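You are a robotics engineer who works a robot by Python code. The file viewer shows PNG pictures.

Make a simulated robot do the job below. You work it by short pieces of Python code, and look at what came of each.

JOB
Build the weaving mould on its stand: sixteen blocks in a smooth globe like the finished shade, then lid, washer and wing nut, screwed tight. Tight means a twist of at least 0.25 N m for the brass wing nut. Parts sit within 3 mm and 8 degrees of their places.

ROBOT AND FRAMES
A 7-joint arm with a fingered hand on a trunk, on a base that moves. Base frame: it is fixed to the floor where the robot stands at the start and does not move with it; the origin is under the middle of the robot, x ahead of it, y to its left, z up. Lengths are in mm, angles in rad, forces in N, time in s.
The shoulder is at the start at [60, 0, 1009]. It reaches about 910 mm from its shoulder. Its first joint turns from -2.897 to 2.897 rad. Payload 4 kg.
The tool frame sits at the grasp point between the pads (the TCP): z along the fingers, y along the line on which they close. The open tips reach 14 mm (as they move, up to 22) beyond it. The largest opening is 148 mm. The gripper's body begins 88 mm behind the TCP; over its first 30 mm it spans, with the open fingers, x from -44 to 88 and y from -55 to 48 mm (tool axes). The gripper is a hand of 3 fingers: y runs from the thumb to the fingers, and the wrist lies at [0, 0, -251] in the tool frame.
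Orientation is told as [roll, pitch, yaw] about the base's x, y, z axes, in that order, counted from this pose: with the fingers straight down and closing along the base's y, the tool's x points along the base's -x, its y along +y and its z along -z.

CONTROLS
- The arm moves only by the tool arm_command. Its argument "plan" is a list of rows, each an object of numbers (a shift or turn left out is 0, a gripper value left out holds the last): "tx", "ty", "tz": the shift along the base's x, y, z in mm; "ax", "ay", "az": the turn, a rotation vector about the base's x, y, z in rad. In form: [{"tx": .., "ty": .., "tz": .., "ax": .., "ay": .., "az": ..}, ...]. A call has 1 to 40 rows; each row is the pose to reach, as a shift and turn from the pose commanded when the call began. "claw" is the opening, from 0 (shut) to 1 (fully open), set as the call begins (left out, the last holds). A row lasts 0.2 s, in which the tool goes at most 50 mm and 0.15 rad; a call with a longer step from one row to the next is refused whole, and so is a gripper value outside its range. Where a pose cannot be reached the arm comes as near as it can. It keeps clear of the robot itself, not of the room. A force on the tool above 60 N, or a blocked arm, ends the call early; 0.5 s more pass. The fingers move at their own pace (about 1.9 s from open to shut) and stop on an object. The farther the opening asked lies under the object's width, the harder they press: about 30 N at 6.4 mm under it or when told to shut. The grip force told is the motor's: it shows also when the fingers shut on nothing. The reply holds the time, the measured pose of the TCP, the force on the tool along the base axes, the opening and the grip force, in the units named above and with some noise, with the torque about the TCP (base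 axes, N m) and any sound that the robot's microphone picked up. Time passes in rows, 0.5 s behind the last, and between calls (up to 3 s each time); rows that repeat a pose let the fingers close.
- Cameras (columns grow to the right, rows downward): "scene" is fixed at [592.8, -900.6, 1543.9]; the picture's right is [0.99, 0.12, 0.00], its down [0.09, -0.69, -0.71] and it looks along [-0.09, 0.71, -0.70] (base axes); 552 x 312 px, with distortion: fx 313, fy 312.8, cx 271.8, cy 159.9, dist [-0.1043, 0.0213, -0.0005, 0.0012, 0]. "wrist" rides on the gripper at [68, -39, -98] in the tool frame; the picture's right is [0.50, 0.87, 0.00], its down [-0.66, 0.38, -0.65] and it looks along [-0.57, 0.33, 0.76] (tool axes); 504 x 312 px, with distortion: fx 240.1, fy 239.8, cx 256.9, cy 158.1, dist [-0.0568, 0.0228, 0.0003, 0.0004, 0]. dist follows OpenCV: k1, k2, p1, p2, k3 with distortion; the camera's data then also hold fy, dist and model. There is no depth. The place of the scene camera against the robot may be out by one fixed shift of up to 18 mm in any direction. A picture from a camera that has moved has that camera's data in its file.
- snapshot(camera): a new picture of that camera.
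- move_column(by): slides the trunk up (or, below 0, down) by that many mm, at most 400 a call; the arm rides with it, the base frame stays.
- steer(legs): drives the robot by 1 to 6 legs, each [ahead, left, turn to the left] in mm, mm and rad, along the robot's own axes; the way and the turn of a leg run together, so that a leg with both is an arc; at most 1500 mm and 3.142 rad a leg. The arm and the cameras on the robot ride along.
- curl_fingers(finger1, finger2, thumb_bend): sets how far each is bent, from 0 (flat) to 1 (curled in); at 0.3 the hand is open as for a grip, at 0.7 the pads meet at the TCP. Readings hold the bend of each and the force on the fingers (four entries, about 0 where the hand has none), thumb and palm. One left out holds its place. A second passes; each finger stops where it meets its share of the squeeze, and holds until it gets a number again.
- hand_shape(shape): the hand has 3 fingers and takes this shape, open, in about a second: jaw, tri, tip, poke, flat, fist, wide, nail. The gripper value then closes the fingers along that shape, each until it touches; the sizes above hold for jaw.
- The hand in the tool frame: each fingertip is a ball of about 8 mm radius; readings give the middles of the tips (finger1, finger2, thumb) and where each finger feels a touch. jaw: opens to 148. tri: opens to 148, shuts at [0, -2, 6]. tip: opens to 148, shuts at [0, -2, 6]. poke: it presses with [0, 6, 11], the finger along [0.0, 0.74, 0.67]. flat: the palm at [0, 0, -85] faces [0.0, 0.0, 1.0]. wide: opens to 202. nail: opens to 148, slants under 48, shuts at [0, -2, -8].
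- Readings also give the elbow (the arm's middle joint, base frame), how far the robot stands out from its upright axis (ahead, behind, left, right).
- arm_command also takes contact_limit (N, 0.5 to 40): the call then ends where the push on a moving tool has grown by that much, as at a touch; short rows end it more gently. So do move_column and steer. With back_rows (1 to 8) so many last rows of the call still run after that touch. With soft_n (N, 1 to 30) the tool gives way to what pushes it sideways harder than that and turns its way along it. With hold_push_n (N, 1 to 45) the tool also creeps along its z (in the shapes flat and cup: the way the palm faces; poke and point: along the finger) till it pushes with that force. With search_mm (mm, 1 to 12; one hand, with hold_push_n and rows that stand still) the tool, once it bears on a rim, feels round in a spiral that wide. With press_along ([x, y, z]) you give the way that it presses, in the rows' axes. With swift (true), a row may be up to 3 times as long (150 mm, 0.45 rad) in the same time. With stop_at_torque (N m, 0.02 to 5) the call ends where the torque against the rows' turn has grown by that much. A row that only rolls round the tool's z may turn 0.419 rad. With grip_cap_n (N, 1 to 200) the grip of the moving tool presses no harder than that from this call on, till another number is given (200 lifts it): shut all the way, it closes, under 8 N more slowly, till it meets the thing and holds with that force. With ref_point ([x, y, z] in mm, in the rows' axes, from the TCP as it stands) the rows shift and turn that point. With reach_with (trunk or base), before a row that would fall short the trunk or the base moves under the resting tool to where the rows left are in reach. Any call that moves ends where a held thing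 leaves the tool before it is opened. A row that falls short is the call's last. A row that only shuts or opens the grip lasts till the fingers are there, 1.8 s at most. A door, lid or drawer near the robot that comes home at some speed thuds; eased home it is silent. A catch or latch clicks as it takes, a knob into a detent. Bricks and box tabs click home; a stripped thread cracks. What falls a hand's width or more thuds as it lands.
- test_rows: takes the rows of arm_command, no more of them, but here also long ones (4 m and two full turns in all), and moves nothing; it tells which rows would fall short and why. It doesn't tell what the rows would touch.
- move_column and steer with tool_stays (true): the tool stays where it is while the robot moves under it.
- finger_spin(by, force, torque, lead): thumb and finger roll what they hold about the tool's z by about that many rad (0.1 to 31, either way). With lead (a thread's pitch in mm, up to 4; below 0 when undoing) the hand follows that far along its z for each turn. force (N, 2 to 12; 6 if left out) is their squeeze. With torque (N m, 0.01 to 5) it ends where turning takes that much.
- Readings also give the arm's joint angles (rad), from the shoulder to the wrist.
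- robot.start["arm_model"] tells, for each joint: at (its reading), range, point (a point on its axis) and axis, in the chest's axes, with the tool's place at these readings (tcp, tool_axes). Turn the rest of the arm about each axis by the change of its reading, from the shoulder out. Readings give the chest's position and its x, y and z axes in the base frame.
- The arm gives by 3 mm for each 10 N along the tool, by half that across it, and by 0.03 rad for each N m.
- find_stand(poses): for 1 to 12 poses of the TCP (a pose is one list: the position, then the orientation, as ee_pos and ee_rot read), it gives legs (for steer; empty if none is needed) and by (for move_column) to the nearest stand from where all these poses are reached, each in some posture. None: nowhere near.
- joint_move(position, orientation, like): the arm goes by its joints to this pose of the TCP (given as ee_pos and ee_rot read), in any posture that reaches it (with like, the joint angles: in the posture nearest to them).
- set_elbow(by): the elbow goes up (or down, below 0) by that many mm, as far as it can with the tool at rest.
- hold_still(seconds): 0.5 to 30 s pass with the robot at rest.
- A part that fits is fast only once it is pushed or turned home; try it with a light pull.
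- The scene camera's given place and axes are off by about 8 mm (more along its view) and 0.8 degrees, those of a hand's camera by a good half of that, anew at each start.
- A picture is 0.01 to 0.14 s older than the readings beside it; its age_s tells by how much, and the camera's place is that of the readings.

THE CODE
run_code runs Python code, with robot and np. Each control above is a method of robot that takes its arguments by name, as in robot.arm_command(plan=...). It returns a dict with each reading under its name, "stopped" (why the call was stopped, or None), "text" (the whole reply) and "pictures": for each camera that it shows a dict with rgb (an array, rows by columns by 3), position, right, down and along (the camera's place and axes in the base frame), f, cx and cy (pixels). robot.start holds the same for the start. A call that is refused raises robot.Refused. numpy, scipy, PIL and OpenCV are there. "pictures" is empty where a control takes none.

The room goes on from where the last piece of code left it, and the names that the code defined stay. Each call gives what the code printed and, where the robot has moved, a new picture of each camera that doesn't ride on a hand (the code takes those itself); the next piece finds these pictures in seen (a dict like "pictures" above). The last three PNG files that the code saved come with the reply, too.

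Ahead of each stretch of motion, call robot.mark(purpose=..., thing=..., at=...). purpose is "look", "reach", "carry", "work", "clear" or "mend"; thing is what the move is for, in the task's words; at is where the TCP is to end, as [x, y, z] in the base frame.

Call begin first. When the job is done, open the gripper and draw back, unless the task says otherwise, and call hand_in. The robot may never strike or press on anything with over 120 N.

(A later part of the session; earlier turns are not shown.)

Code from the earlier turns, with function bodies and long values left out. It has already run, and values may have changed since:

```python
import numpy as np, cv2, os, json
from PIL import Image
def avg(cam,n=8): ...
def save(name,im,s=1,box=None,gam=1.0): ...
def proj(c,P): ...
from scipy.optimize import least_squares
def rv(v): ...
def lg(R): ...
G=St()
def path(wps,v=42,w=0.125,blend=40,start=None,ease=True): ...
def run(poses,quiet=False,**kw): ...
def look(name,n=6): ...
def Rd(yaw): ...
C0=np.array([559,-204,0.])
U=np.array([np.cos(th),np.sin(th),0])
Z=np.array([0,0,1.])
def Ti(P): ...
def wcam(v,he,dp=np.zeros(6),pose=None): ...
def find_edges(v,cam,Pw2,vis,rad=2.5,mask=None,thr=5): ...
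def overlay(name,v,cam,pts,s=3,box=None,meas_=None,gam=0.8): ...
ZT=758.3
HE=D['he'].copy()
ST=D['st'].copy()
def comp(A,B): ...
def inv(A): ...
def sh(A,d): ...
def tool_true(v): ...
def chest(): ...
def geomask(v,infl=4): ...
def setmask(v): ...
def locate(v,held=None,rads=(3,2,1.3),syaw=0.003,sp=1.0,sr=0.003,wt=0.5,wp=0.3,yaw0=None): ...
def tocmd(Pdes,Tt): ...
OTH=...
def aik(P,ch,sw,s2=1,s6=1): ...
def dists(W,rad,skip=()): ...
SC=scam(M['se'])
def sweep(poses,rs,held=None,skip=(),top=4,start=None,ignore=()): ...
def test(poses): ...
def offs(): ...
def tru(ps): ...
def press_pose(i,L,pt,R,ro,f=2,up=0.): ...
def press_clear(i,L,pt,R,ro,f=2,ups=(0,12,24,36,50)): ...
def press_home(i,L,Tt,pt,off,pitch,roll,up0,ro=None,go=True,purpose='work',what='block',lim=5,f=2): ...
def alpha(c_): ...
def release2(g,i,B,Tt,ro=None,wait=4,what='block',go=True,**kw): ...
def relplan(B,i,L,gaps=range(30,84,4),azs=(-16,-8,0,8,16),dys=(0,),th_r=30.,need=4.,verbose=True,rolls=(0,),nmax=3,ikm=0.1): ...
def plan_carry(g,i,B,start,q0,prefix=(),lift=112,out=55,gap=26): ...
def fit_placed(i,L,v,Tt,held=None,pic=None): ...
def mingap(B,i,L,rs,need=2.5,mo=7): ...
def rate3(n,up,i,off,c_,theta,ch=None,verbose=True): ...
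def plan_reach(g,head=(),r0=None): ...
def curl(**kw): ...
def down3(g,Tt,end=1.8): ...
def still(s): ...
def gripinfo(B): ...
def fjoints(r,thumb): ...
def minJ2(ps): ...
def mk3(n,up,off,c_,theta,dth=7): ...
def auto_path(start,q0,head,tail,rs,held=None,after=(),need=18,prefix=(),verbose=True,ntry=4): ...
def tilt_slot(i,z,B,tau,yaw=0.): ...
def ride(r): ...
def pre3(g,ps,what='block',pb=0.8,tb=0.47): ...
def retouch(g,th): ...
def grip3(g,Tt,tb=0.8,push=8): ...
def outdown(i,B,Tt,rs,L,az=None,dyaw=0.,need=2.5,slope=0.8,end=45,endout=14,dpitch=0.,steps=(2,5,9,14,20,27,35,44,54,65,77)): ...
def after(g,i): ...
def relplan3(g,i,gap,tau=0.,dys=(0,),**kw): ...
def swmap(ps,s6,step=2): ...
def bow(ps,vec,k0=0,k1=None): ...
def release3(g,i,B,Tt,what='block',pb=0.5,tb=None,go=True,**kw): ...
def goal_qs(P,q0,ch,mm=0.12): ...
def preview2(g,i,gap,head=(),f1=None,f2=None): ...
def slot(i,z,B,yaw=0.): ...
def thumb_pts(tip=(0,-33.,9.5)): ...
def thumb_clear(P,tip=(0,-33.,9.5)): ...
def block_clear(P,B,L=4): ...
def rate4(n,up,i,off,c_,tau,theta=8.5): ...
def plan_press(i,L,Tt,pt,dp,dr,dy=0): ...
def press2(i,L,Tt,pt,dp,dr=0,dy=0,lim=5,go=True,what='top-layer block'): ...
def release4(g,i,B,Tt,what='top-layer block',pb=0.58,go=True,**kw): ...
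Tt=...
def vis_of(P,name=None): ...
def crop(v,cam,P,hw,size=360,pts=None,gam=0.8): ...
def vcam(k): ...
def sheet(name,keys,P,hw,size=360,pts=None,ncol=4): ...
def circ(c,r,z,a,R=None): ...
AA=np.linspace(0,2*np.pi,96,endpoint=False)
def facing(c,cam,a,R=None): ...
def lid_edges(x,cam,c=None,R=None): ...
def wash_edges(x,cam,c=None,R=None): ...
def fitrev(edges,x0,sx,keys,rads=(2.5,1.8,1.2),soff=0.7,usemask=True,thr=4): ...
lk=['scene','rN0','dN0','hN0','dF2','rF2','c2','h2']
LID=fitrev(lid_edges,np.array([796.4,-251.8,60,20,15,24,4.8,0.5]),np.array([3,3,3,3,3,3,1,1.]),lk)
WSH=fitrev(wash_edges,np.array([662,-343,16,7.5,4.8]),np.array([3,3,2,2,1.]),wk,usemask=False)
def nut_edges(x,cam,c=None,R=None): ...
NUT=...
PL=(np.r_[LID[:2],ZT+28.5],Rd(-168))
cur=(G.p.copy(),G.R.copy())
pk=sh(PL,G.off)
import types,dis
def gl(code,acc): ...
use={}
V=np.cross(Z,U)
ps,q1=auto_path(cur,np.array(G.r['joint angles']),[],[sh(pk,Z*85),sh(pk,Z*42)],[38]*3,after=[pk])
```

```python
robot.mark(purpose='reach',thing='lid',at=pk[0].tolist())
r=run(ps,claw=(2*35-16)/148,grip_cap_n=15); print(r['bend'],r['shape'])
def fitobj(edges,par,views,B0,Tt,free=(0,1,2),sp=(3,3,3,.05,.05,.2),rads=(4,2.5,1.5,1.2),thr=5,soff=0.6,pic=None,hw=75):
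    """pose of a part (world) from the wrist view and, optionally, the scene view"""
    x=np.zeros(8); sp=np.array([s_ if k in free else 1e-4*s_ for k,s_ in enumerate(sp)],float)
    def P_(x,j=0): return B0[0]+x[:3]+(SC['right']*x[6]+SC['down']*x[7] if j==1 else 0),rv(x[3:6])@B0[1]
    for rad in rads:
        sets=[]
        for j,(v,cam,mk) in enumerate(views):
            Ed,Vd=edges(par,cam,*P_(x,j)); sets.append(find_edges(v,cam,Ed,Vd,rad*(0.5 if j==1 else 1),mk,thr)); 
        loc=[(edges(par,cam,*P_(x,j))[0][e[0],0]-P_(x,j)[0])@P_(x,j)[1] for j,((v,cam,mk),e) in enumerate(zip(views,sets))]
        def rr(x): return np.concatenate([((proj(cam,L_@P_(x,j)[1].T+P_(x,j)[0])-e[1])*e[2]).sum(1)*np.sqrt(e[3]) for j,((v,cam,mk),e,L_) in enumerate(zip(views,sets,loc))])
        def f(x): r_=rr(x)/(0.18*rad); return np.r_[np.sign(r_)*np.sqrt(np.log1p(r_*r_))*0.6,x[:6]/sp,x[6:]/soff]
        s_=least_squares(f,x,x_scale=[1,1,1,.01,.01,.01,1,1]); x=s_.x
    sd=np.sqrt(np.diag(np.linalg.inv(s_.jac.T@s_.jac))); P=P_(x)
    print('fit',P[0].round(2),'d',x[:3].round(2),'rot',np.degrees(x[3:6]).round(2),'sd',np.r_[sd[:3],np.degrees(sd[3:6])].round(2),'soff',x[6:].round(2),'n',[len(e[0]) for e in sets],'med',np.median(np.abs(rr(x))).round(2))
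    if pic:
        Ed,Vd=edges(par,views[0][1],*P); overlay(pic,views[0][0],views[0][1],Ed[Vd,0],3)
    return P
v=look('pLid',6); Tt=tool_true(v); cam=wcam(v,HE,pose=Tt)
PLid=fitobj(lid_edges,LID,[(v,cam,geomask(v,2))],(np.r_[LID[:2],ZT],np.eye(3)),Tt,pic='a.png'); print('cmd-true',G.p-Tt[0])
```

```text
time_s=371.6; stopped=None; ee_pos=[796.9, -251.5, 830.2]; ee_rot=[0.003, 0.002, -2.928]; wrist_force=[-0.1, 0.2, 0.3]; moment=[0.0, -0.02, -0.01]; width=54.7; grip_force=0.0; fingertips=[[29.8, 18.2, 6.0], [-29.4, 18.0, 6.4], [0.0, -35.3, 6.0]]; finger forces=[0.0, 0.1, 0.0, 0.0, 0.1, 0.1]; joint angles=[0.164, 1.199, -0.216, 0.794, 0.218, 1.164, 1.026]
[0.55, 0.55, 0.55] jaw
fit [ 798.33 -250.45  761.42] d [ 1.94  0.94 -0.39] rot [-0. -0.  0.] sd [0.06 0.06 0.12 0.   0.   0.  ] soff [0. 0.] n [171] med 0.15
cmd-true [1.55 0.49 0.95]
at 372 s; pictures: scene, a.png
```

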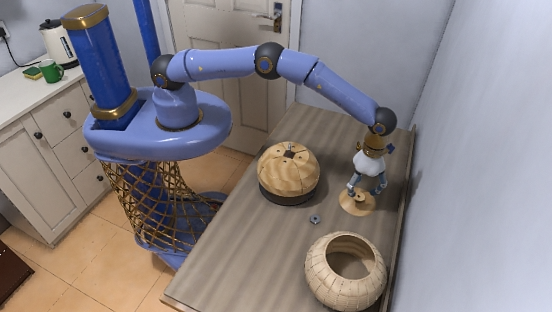

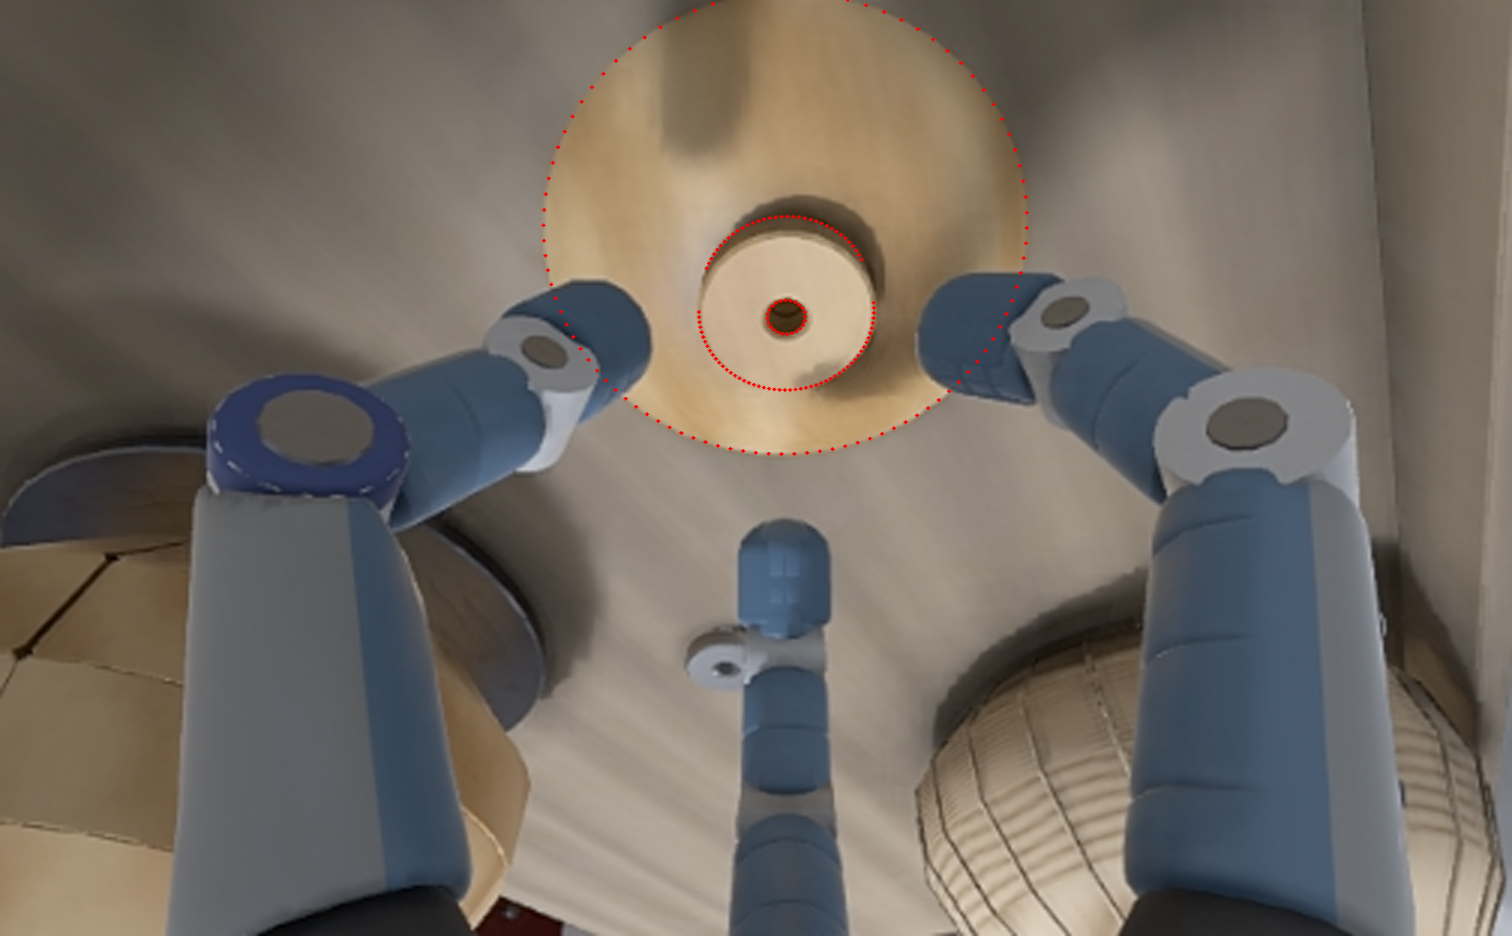

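```python
LID=fitrev(lid_edges,LID,np.array([3,3,1,1,1,1,.5,.5]),lk+['pLid'],rads=(3,2,1.2),soff=1.0)
PLid=fitobj(lid_edges,LID,[(v,cam,geomask(v,2))],(np.r_[LID[:2],ZT],np.eye(3)),Tt)
Image.fromarray(np.hstack([crop(v,cam,PLid[0]+Z*25,28,700),crop(v,cam,PLid[0]+Z*25,28,700,pts=(lambda E_,V_:E_[V_,0])(*lid_edges(LID,cam,*PLid)))])).save('a.png')
print(Tt[0],np.degrees(lg(Tt[1]@Rd(-168).T)))
```

```text
[ 797.25 -251.02   59.65   19.54   16.05   25.36    4.47    0.98] sd [0.3  0.26 0.05 0.04 0.29 0.28 0.05 0.3 ] off [-0.3  0.9 -0.2  0.3 -0.   0.1 -0.4 -0.8  0.4 -0.1 -1.1 -0.3 -0.  -0.3  0.8 -0.   0.3 -1.2] n [180, 26, 58, 106, 88, 134, 108, 129, 171] med 0.13
fit [ 798.18 -250.64  761.04] d [ 0.94  0.38 -0.78] rot [-0.  0.  0.] sd [0.06 0.06 0.13 0.   0.   0.  ] soff [0. 0.] n [171] med 0.15
[ 795.74 -251.29  830.73] [-0.14 -0.09  0.26]
at 372 s; pictures: a.png
```

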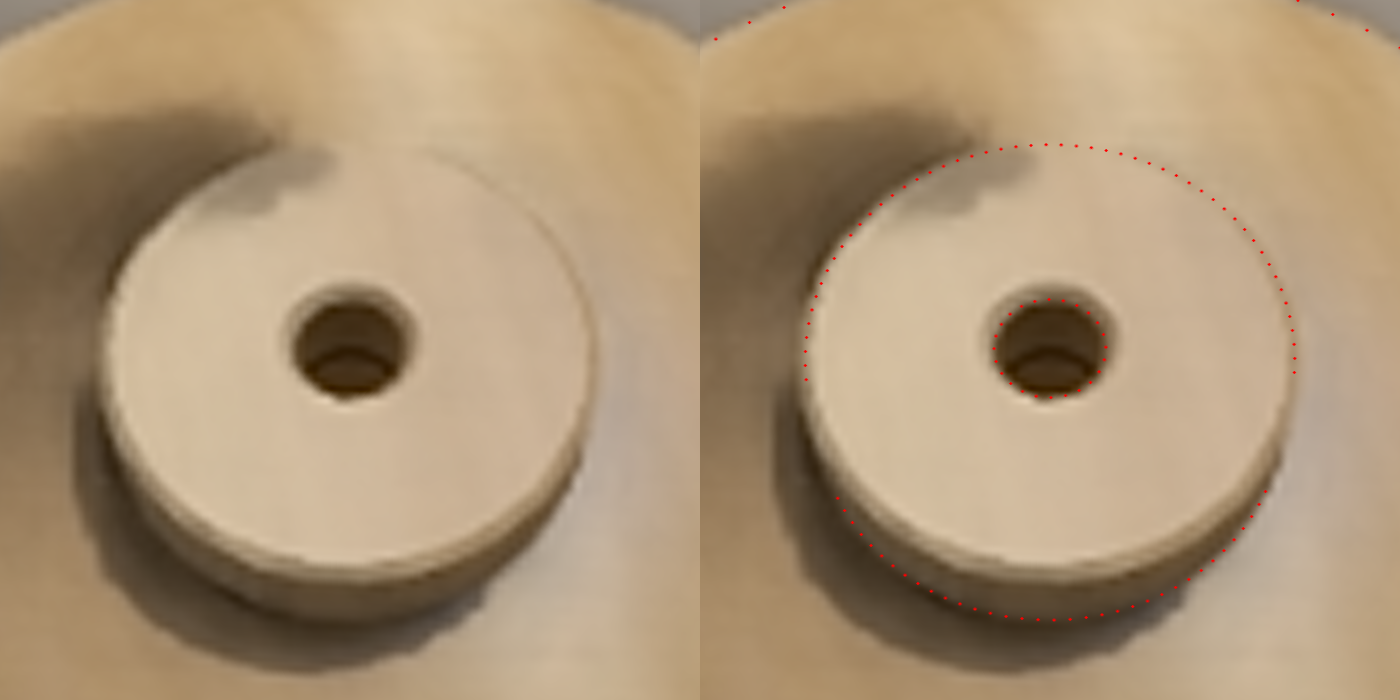

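```python
PG=(PLid[0]+Z*28.3,Rd(-168)); pk=tocmd(PG,Tt); G.off=G.p-Tt[0]
ps=[sh(pk,Z*d_) for d_ in (30,17,7,2,0)]
r=run(ps); print(r['bend'],r.get('touch'))
if not r['stopped'] and max(r['finger forces'])<3:
    r=run([pk]*3,claw=0,grip_cap_n=15); print(r['bend'],r.get('touch'))
    v=look('gLid',6); Tt=tool_true(v); cam=wcam(v,HE,pose=Tt)
    Pl=fitobj(lid_edges,LID,[(v,cam,geomask(v,2))],PLid,Tt,free=(0,1,2,3,4),pic='a.png'); BL=comp(inv(Tt),Pl); print('lid in tool',BL[0].round(2),(BL[1][:,2]).round(3))
```

```text
time_s=372.9; stopped=None; ee_pos=[799.2, -251.3, 789.7]; ee_rot=[0.001, -0.001, -2.936]; wrist_force=[0.0, 0.2, 1.3]; moment=[-0.02, 0.03, 0.02]; width=54.3; grip_force=0.1; fingertips=[[29.8, 18.2, 6.0], [-29.4, 18.0, 6.4], [0.0, -35.3, 6.0]]; finger forces=[0.0, 1.3, 0.0, 0.0, 0.1, 0.1]; joint angles=[0.168, 1.292, -0.213, 0.733, 0.223, 1.131, 1.042]
[0.55, 0.55, 0.55] [None, [-30.7, 17.2, 15.3], None]
time_s=374.4; stopped=None; ee_pos=[799.3, -251.5, 792.0]; ee_rot=[0.003, 0.0, -2.935]; wrist_force=[0.0, -1.3, 5.1]; moment=[-0.07, 0.02, 0.02]; width=37.5; grip_force=13.8; fingertips=[[22.4, 13.4, 6.1], [-23.5, 13.1, 5.6], [0.1, -29.9, 5.6]]; finger forces=[3.5, 4.1, 0.0, 0.0, 1.2, 0.1]; joint angles=[0.168, 1.288, -0.215, 0.737, 0.222, 1.131, 1.044]
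[0.6, 0.6, 0.59] [[21.5, 9.9, 13.4], [-22.2, 10.9, 14.2], [-0.2, -21.5, 5.8]]
fit [ 799.23 -248.81  761.04] d [1.05 1.82 0.  ] rot [-0.07  0.24 -0.  ] sd [0.05 0.05 0.09 0.1  0.11 0.  ] soff [0. 0.] n [151] med 0.15
lid in tool [ 0.4  -2.46 31.1 ] [ 0.01  0.   -1.  ]
at 374 s; pictures: scene, a.png
```

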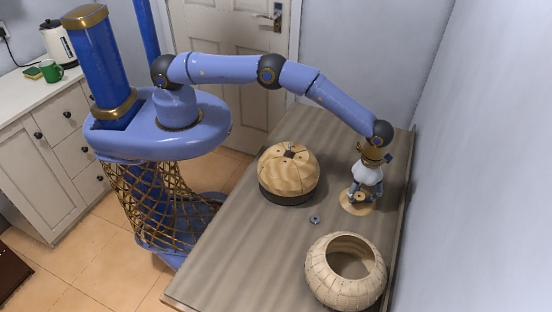

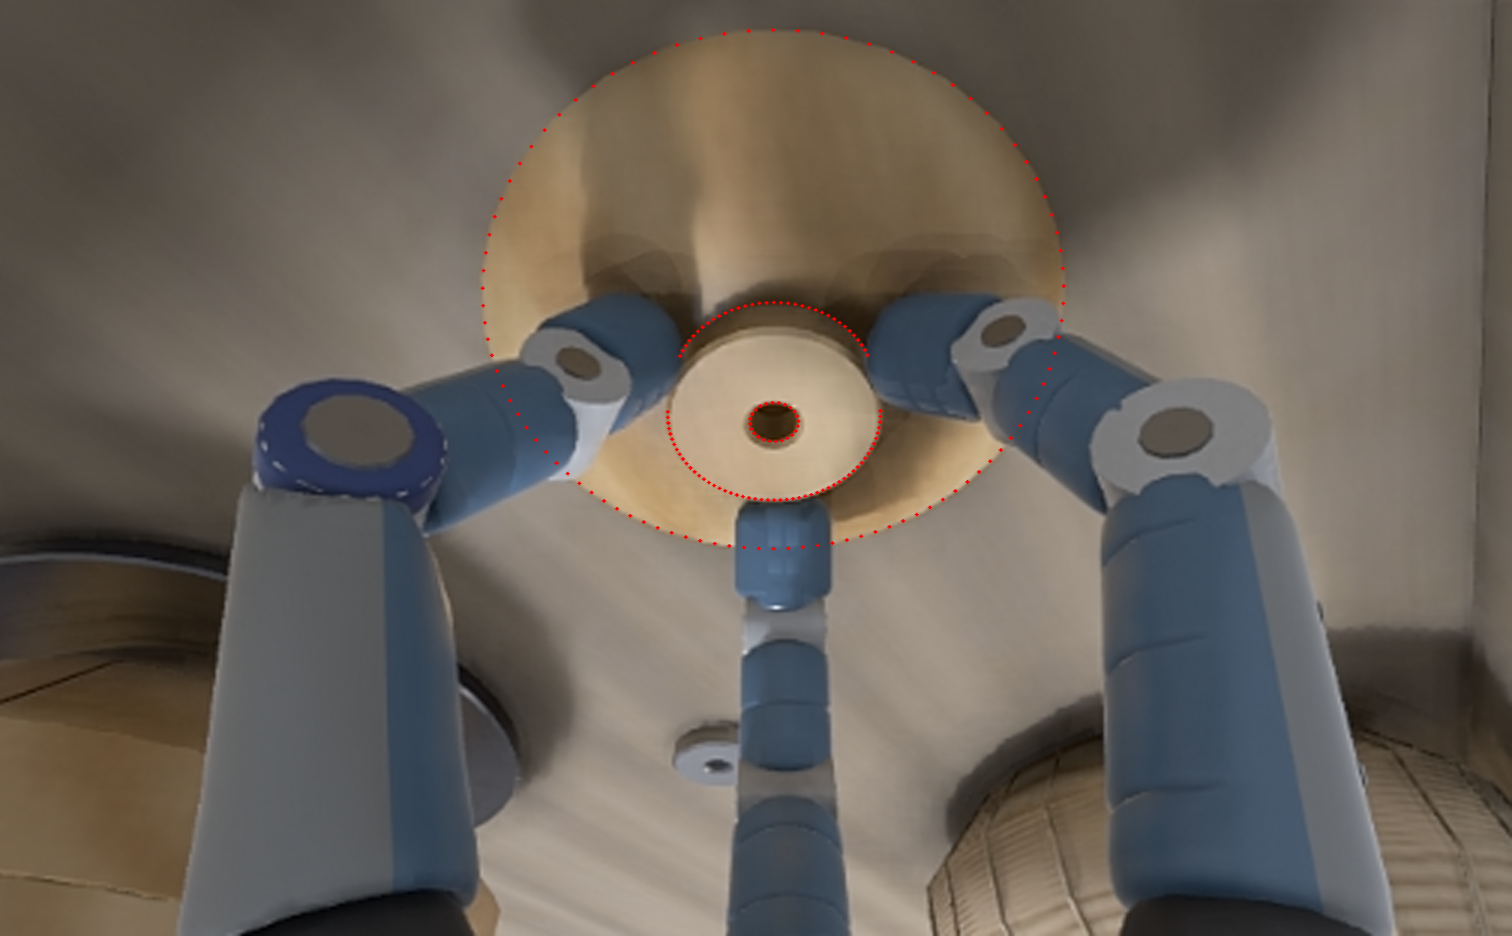

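```python
r=still(0.5); print(r['text'])
```

```text
time_s=374.9; stopped=None; ee_pos=[799.8, -250.4, 791.3]; ee_rot=[0.003, 0.002, -2.935]; wrist_force=[0.2, -0.5, 4.2]; moment=[-0.06, 0.0, -0.05]; width=37.3; grip_force=14.9; fingertips=[[19.8, 11.2, 5.6], [-21.2, 12.5, 4.6], [-0.3, -27.3, 4.3]]; finger forces=[16.1, 15.5, 0.0, 0.0, 13.3, 0.0]; joint angles=[0.168, 1.288, -0.213, 0.738, 0.223, 1.127, 1.042]
bend [0.62, 0.61, 0.59] touch [[17.3, 8.8, 8.2], [-17.9, 9.1, 8.8], [-1.3, -23.0, 5.0]]
time_s: 374.9
ee_pos: [799.8, -250.4, 791.3]
ee_rot: [0.003, 0.002, -2.935]
wrist_force: [0.2, -0.5, 4.2]
mean force: [0.27, -1.13, 3.8]
moment: [-0.06, 0.0, -0.05]
width: 37.3
grip_force: 14.9
shape: jaw
bend: [0.62, 0.61, 0.59]
finger forces: [16.1, 15.5, 0.0, 0.0, 13.3, 0.0]
fingertips: [[19.8, 11.2, 5.6], [-21.2, 12.5, 4.6], [-0.3, -27.3, 4.3]]
touch: [[17.3, 8.8, 8.2], [-17.9, 9.1, 8.8], [-1.3, -23.0, 5.0]]
joint angles: [0.168, 1.288, -0.213, 0.738, 0.223, 1.127, 1.042]
elbow: [504.3, -159.3, 1147.2]
trunk travel left (down, up): [-523.0, 67.0]
robot x, y, heading: [118.2, -93.7, 0.002]
stands out: [767.0, 350.0, 321.0, 321.0]
chest position: [117.1, -96.8, 1087.2]
chest axes: [[1.0, 0.0011, 0.0002], [-0.0011, 1.0, 0.0], [-0.0002, 0.0, 1.0]]
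at 375 s; pictures: scene
```

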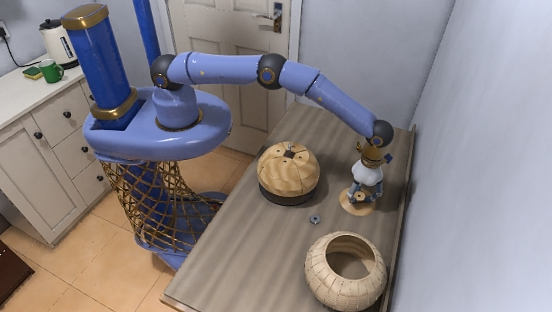

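```python
v=look('gLid2',6); Tt=tool_true(v); cam=wcam(v,HE,pose=Tt)
Pl=fitobj(lid_edges,LID,[(v,cam,geomask(v,2))],Pl,Tt,free=(0,1,2,3,4),pic='a.png'); BL=comp(inv(Tt),Pl); print('lid in tool',BL[0].round(2),(BL[1][:,2]).round(3))
def inpart(B_,pts): q=(np.array(pts,float)-B_[0])@B_[1]; return np.c_[np.hypot(q[:,0],q[:,1]),q[:,2]].round(1).tolist()
print('tips (r,z)',inpart(BL,G.r['fingertips']),'touch',inpart(BL,G.r['touch']))
SVn=avg('scene',8); save('b.png',SVn['rgb'],10,(325,150,405,225)); save('c.png',v['rgb'],7,(170,80,350,210))
```

```text
fit [ 799.18 -248.49  761.27] d [-0.06  0.32  0.23] rot [-0.01 -0.01 -0.  ] sd [0.05 0.05 0.09 0.11 0.11 0.  ] soff [0. 0.] n [142] med 0.14
lid in tool [-0.21 -2.19 30.2 ] [ 0.01  0.   -1.  ]
tips (r,z) [[23.9, 24.8], [25.7, 25.5], [25.2, 25.8]] touch [[20.5, 22.2], [21.1, 21.3], [20.9, 25.1]]
at 375 s; pictures: a.png, b.png, c.png
```

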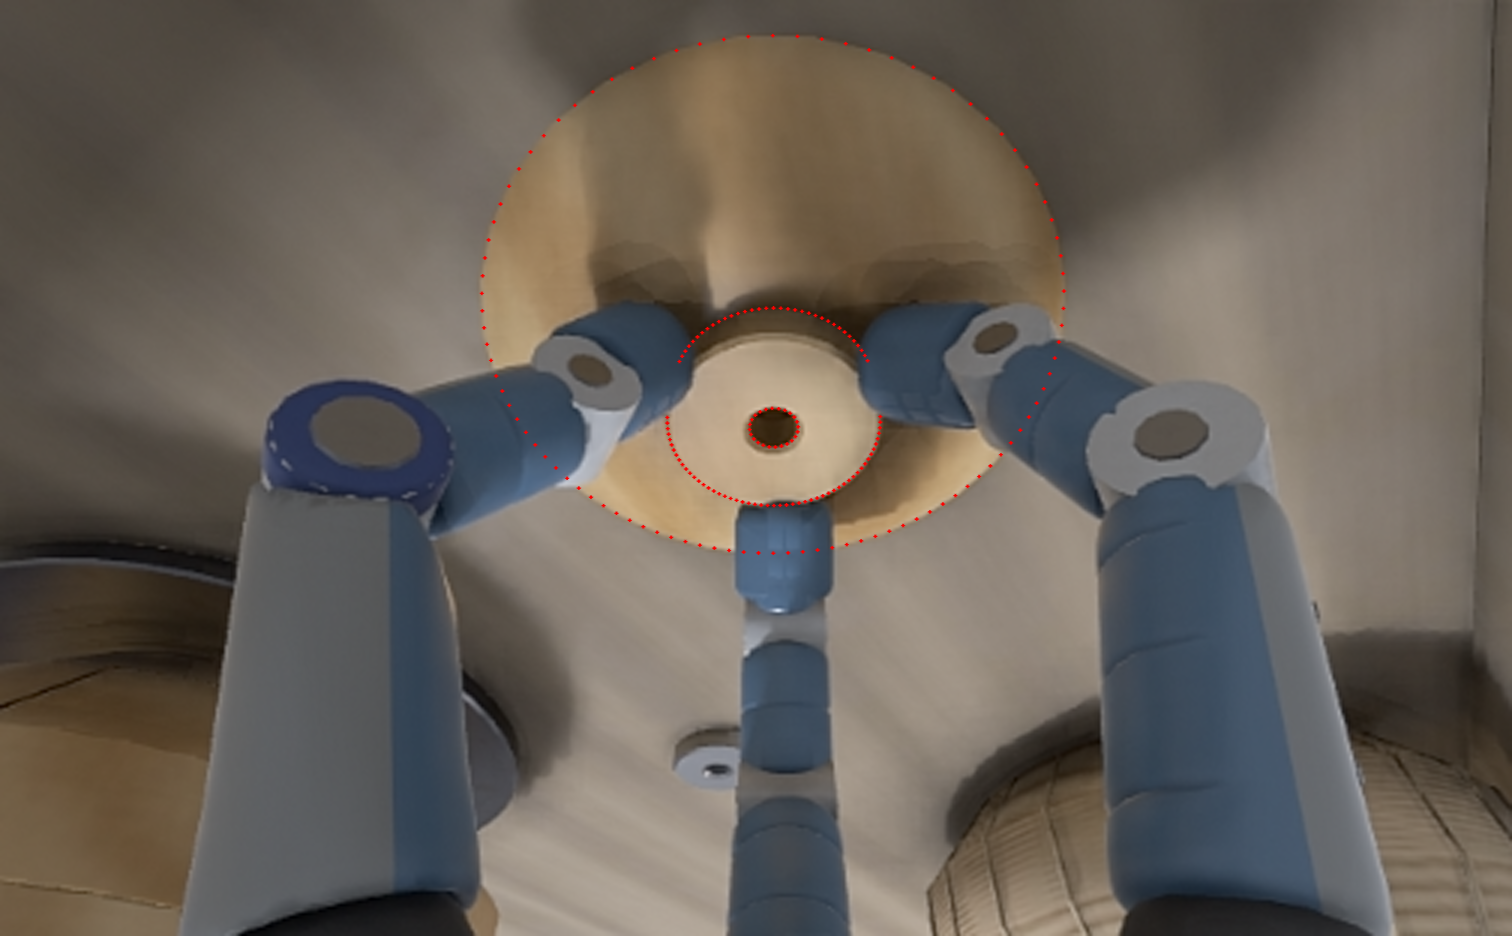

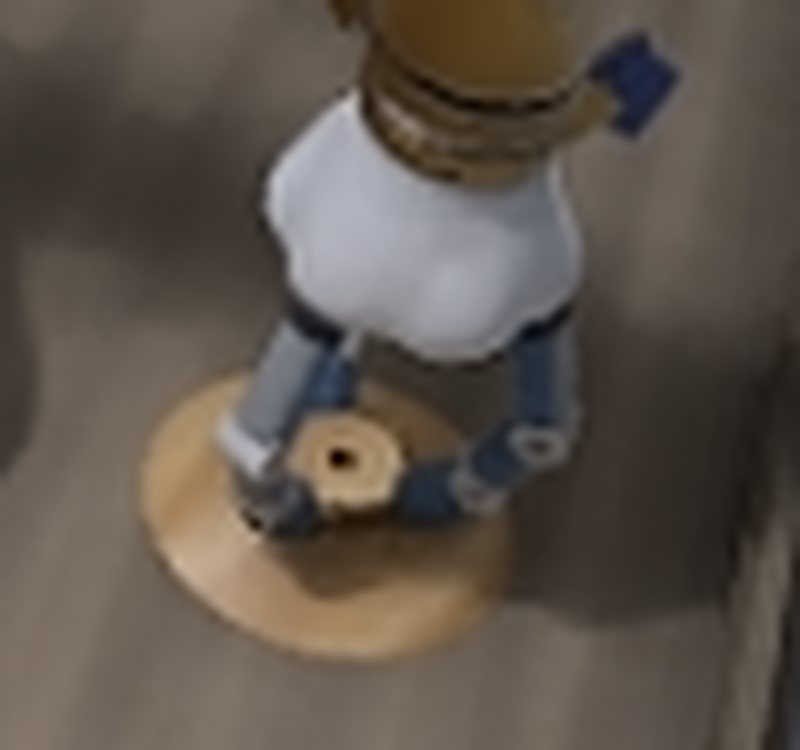

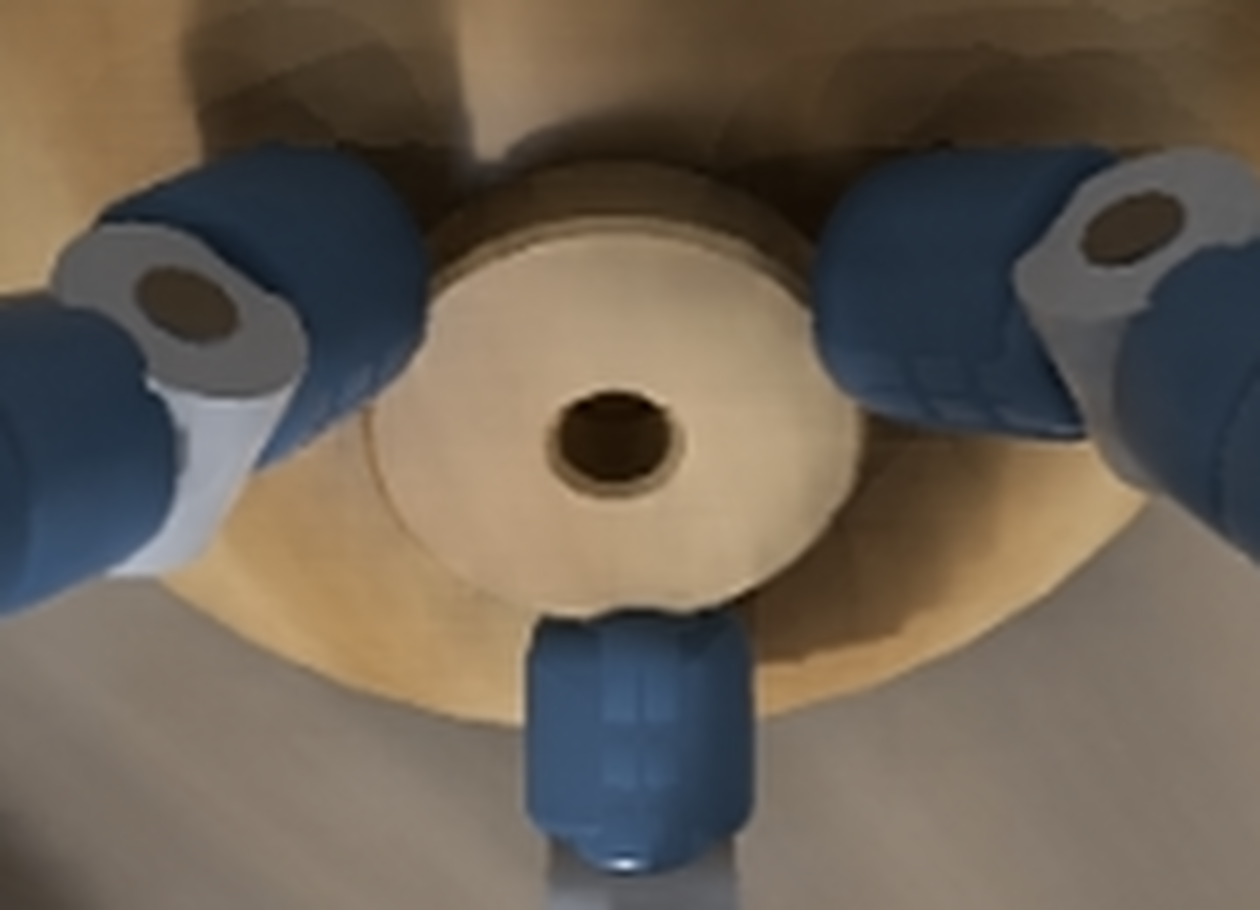

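```python
cur=(G.p.copy(),G.R.copy())
robot.mark(purpose='carry',thing='lid',at=[float(ST[0]),float(ST[1]),930.])
r=run([sh(cur,Z*d_) for d_ in (4,11,20)]); print(r['bend'],r.get('touch'))
v=look('uLid',6); Tt=tool_true(v); cam=wcam(v,HE,pose=Tt)
Pl=fitobj(lid_edges,LID,[(v,cam,geomask(v,2))],comp(Tt,BL),Tt,free=(0,1,2,3,4),pic='a.png',rads=(6,4,2.5,1.5,1.2)); BL=comp(inv(Tt),Pl); print('lid in tool',BL[0].round(2),(BL[1][:,2]).round(3))
print('tips (r,z)',inpart(BL,G.r['fingertips']),'touch',inpart(BL,G.r['touch']) if G.r.get('touch') and None not in G.r['touch'] else None)
```

```text
time_s=376.0; stopped=None; ee_pos=[796.7, -251.3, 808.5]; ee_rot=[0.002, 0.001, -2.936]; wrist_force=[-0.1, -0.5, 0.5]; moment=[-0.04, -0.02, 0.01]; width=37.1; grip_force=14.6; fingertips=[[19.8, 11.2, 5.6], [-21.2, 12.5, 4.6], [-0.3, -27.3, 4.3]]; finger forces=[13.9, 14.1, 0.0, 0.0, 13.4, 0.0]; joint angles=[0.164, 1.246, -0.215, 0.766, 0.222, 1.143, 1.038]
[0.62, 0.61, 0.59] [[17.6, 8.9, 6.2], [-16.8, 9.1, 7.1], [-0.8, -22.4, 4.6]]
fit [ 797.04 -248.77  778.55] d [0.01 0.2  0.07] rot [0.32 0.07 0.  ] sd [0.04 0.04 0.08 0.11 0.1  0.  ] soff [0. 0.] n [143] med 0.16
lid in tool [-0.16 -2.38 30.13] [ 0.01  0.01 -1.  ]
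tips (r,z) [[23.9, 24.8], [25.8, 25.5], [25.2, 25.6]] touch [[20.8, 24.1], [20.2, 23.0], [20.3, 25.3]]
at 376 s; pictures: scene, a.png
```

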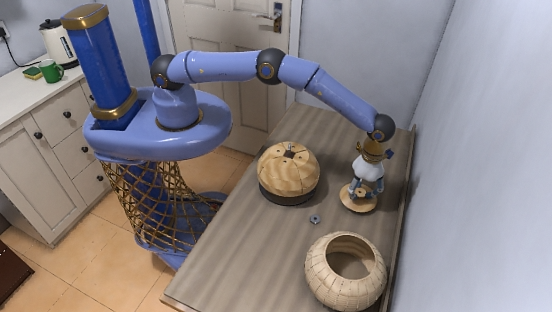

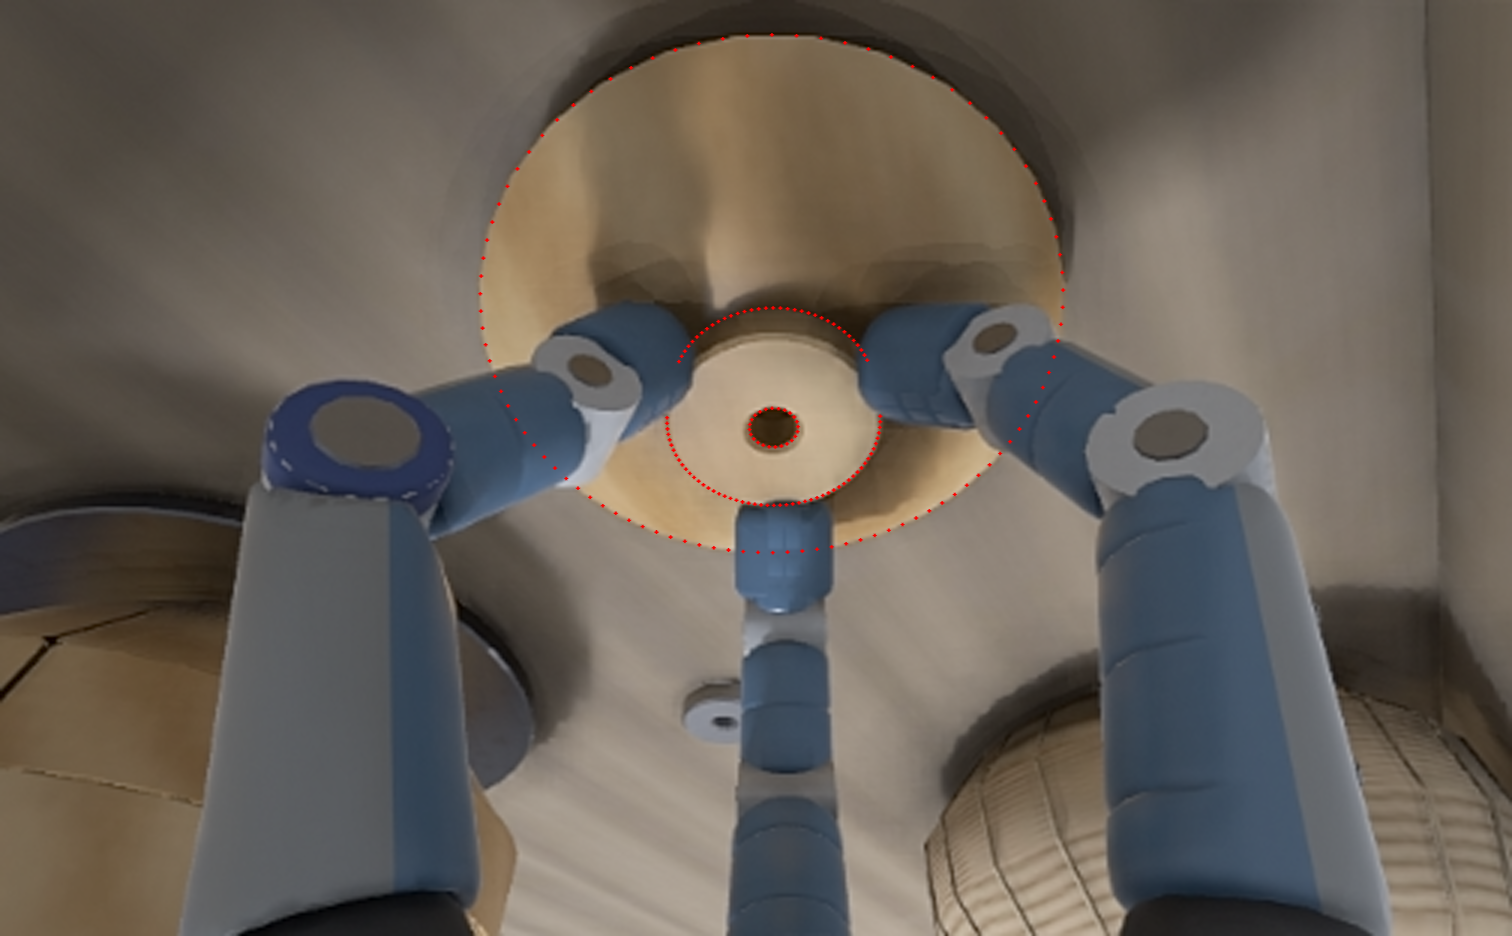

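```python
G.off=G.p-Tt[0]
def part_pose(c,B_,yaw):
    """tool pose that holds the part upright with its bottom centre at c"""
    R=Rd(yaw); a=R@B_[1][:,2]; R=rv(np.cross(a,Z))@R; return np.array(c,float)-R@B_[0],R
SX=np.r_[ST[:2],0]; STOP=941.7
def lidpts(): return np.r_[circ(0,59.6,0,AA)[:,0],circ(0,40,0,AA)[:,0],circ(0,20,0,AA[::2])[:,0],circ(0,5,0,AA[::8])[:,0]]
def sweep2(poses,rs,B_,pts,ignore=()):
    Wl=pts@B_[1].T+B_[0]; best={}
    for j,(P0,P1) in enumerate(zip(poses[:-1],poses[1:])):
        for f_ in (1/3,2/3,1):
            p_=P0[0]+(P1[0]-P0[0])*f_
            for k_,d_ in dists(Wl@P1[1].T+p_,np.zeros(len(Wl))).items():
                if k_ not in ignore: best[k_]=min(best.get(k_,(999,)),(round(float(d_.min()),1),k_,j))
    return sorted(best.values())[:3],sweep(poses,rs,top=2,ignore=ignore)
OTH.pop('lid',None); dv=(Pl[0]-SX)*[1,1,0]; dv/=np.linalg.norm(dv)
wps=[tocmd(part_pose(SX+dv*d_+Z*z_,BL,y_),Tt) for d_,z_,y_ in ((228,850,-170),(115,958,-174),(28,960,-177),(0,STOP+7,-178))]
ps=path(wps,v=36,blend=60); print(len(ps),sweep2(tru(ps),[26]*3,BL,lidpts()),test(ps+[sh(ps[-1],-Z*50)])[:200]); print([round(float(aik(P,chest(),0.,1,1)[0][1]),2) for P in ps])
```

```text
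12 ([(7.3, 'stud', 10), (37.8, 'P0L4', 5), (38.4, 'P0L3', 3)], [(30.7, 'stud', 'Th', 11), (50.8, 'table', 'F1', 0)]) every row is in reach
[1.21, 1.14, 1.04, 0.92, 0.81, 0.71, 0.62, 0.52, 0.43, 0.35, 0.3, 0.28]
at 376 s; pictures: scene
```

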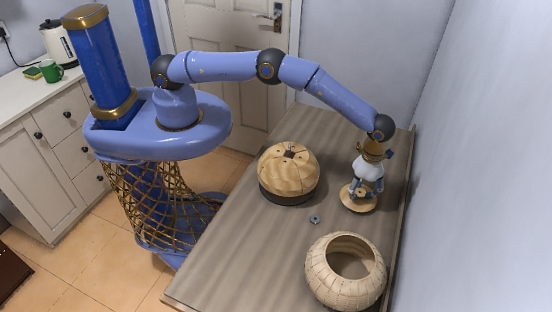

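```python
r=run(ps); print(r['bend'],r.get('touch'))
def discmask(v,cam,P,rr_,z_=0,infl=3):
    uv=proj(cam,circ(P[0],rr_+infl,z_,AA,P[1])[:,0]); mk=np.zeros(v['rgb'].shape[:2],np.uint8); cv2.fillConvexPoly(mk,np.round(uv).clip(-3000,3000).astype(np.int32),1); return mk>0
def meas_lid(name,BL):
    v=look(name,6); setmask(v); v['sv']=avg('scene',10); T0=tool_true(v); cam=wcam(v,HE,pose=T0)
    Pl=fitobj(lid_edges,LID,[(v,cam,geomask(v,2))],comp(T0,BL),T0,free=(0,1,2,3,4)); BL=comp(inv(T0),Pl); print('lid in tool',BL[0].round(2),(BL[1][:,2]).round(3))
    v['mask']=v['mask']|discmask(v,cam,Pl,59.7,1); Tt,yw,info,pw=locate(v,wp=1); print('locate',info,'cmd-true',(G.p-Tt[0]).round(1)); v['Tt']=Tt
    Pl=comp(Tt,BL); print('lid vs stud (wrist)',(Pl[0]-SX).round(2),'tilt',np.degrees(Pl[1][:2,2]).round(2),' by readings',(comp(T0,BL)[0]-SX).round(2))
    overlay('a.png',v,wcam(v,HE,pose=Tt),pw,3); return BL,Tt,v
BL,Tt,v=meas_lid('hLid',BL)
Pl=comp(Tt,BL); Ed,Vd=lid_edges(LID,SC,*Pl); overlay('b.png',v['sv'],SC,Ed[Vd,0],10,(245,105,335,200))
```

```text
time_s=378.8; stopped=None; ee_pos=[564.9, -210.9, 977.5]; ee_rot=[0.013, 0.0, -3.103]; wrist_force=[-0.3, 0.8, -1.3]; moment=[0.03, 0.04, -0.02]; width=37.3; grip_force=14.9; fingertips=[[19.8, 11.2, 5.6], [-21.2, 12.5, 4.6], [-0.3, -27.3, 4.3]]; finger forces=[13.7, 14.1, 0.0, 0.0, 13.6, 0.1]; joint angles=[-0.014, 0.29, -0.339, 1.965, 0.108, 0.901, 1.154]
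[0.62, 0.61, 0.59] [[15.1, 9.7, 5.6], [-17.1, 9.6, 6.7], [-1.1, -21.3, 5.2]]
fit [ 564.5  -207.81  948.04] d [ 0.01 -0.05 -0.  ] rot [-0.12 -0.08 -0.  ] sd [0.05 0.05 0.09 0.12 0.11 0.  ] soff [0. 0.] n [142] med 0.19
lid in tool [-0.15 -2.34 30.13] [ 0.01  0.01 -1.  ]
locate {'n': 111, 'nst': 0, 'med': 0.23, 'd': array([-0.13, -0.49, -1.79]), 'mrad': array([ 0.2, -0.9, -0.5]), 'yaw': 0.03, 'sd': array([0.24, 0.29, 0.23, 0.17])} cmd-true [2.4 0.5 4. ]
lid vs stud (wrist) [ -0.39   0.28 946.25] tilt [0.2  0.27]  by readings [ -0.29   0.76 948.04]
at 379 s; pictures: scene, a.png, b.png
```

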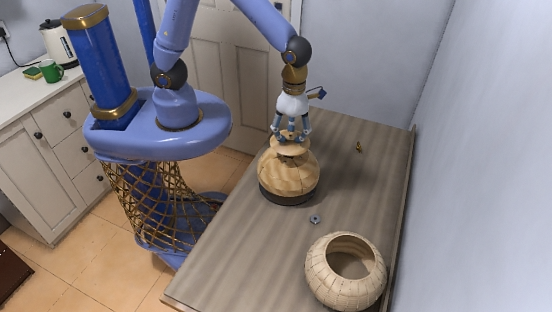

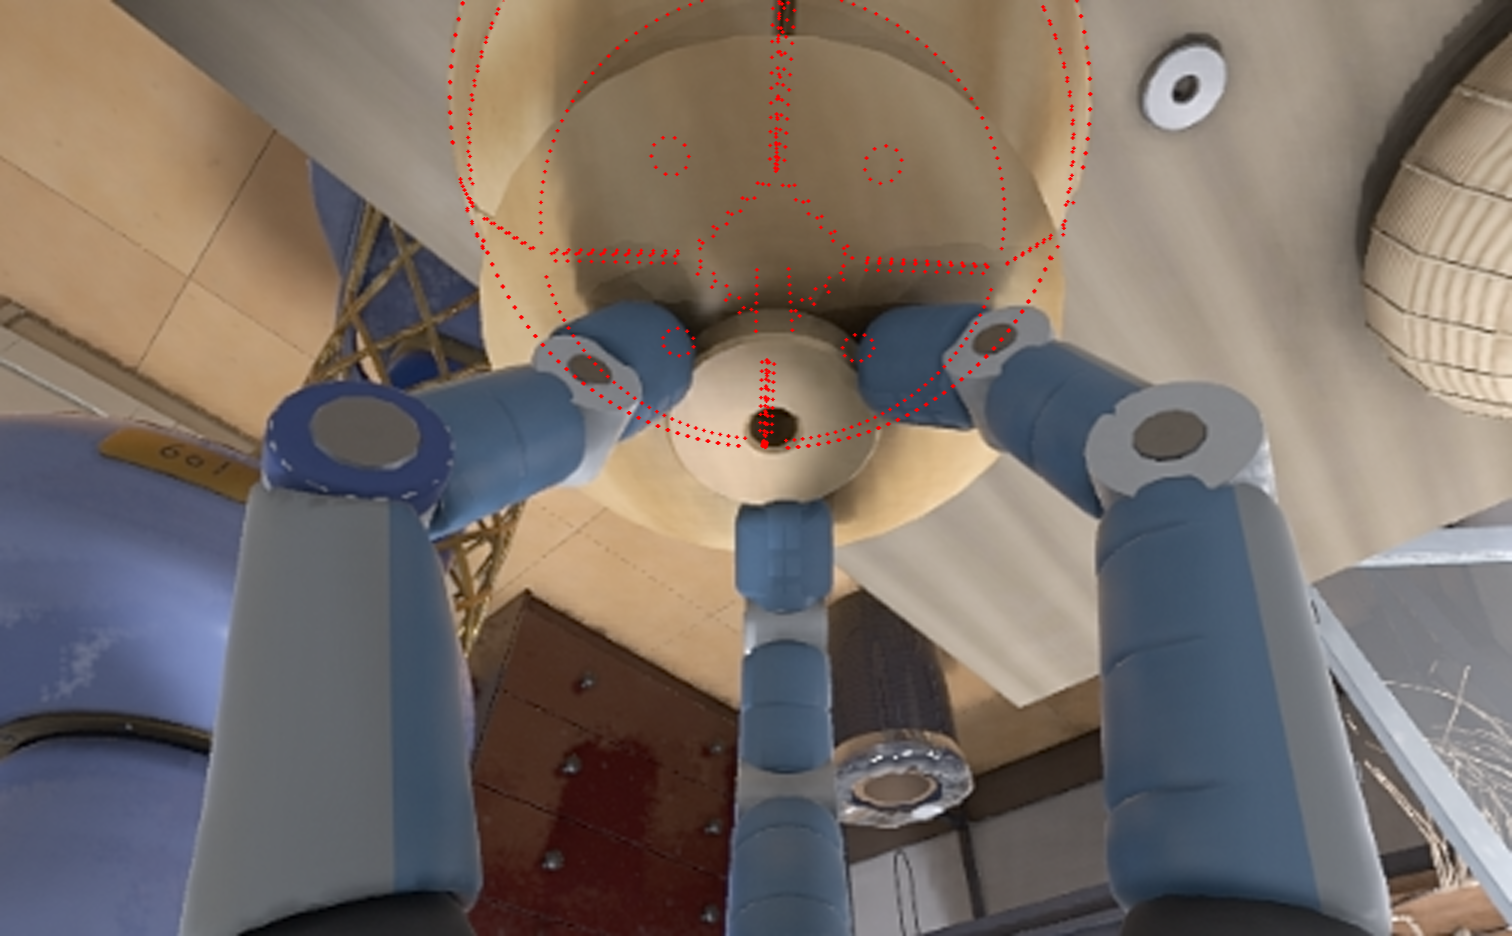

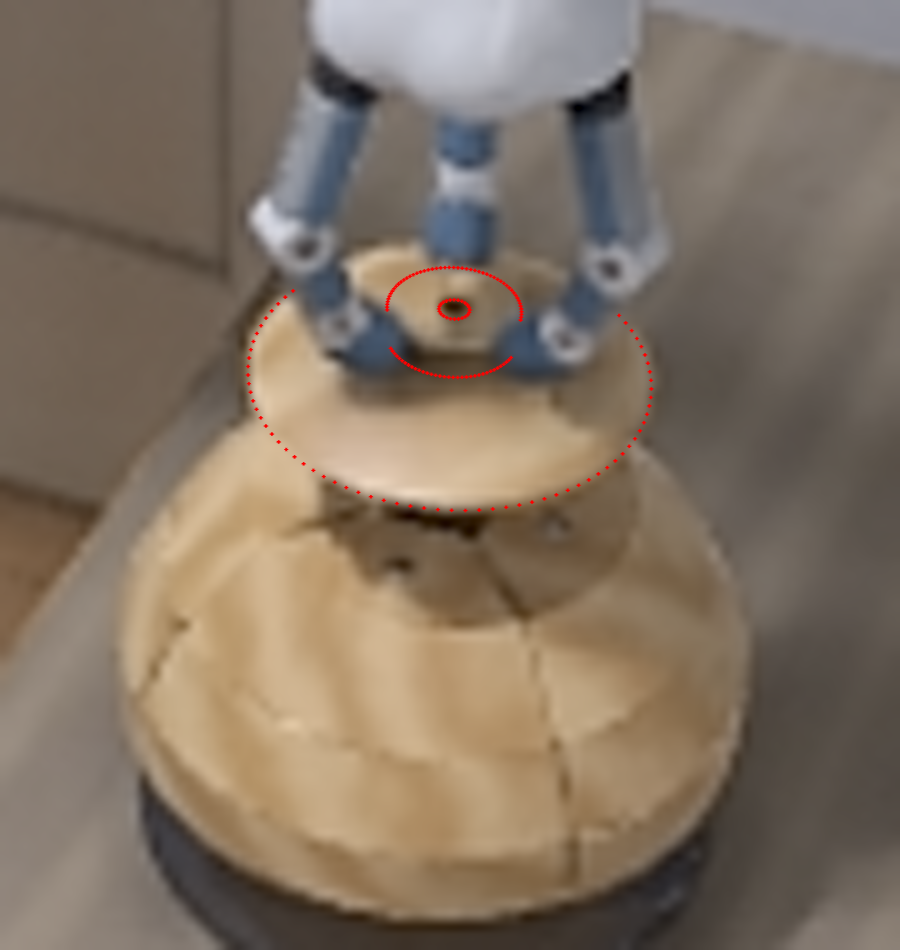

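```python
Tm=(Tt[0]+np.array([0.05,0.2,0.9]),Tt[1]); G.off=G.p-Tm[0]
a0=tocmd(part_pose(SX+Z*944,BL,-178),Tm); a1=tocmd(part_pose(SX+Z*897,BL,-178),Tm)
ps=[a0]+path([a1],v=5,ease=False,start=a0); print(len(ps),test(ps))
r=run(ps,contact_limit=5); print(r['bend'],r.get('touch'))
BL,Tt,v=meas_lid('dLid',BL)
Pl=comp(Tt,BL); Ed,Vd=lid_edges(LID,SC,*Pl); overlay('b.png',v['sv'],SC,Ed[Vd,0],10,(245,115,335,205))
```

```text
11 every row is in reach
time_s=381.4; stopped=None; ee_pos=[567.7, -210.6, 930.6]; ee_rot=[0.001, 0.006, -3.102]; wrist_force=[-0.1, -0.4, -0.7]; moment=[0.0, 0.01, -0.01]; width=37.0; grip_force=14.4; fingertips=[[19.8, 11.2, 5.6], [-21.2, 12.5, 4.6], [-0.3, -27.3, 4.3]]; finger forces=[13.4, 15.5, 0.0, 0.0, 14.5, 0.1]; joint angles=[0.017, 0.379, -0.316, 2.016, 0.168, 0.764, 1.101]
[0.62, 0.61, 0.59] [[15.7, 8.8, 5.9], [-17.7, 9.5, 6.1], [-1.0, -22.5, 6.0]]
fit [ 566.06 -207.8   899.84] d [-0.23  0.5  -0.33] rot [-0.69 -0.41 -0.  ] sd [0.07 0.07 0.13 0.14 0.17 0.  ] soff [0. 0.] n [121] med 0.25
lid in tool [-0.36 -2.84 30.46] [-0.   -0.01 -1.  ]
locate {'n': 131, 'nst': 0, 'med': 0.28, 'd': array([-0.62,  0.19, -1.34]), 'mrad': array([-3.2, -0.8,  2.5]), 'yaw': -0.14, 'sd': array([0.25, 0.21, 0.12, 0.14])} cmd-true [ 1.5 -0.1  1.3]
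lid vs stud (wrist) [  0.67   0.86 898.49] tilt [-0.56  0.58]  by readings [  1.28   0.77 899.84]
at 381 s; pictures: scene, a.png, b.png
```

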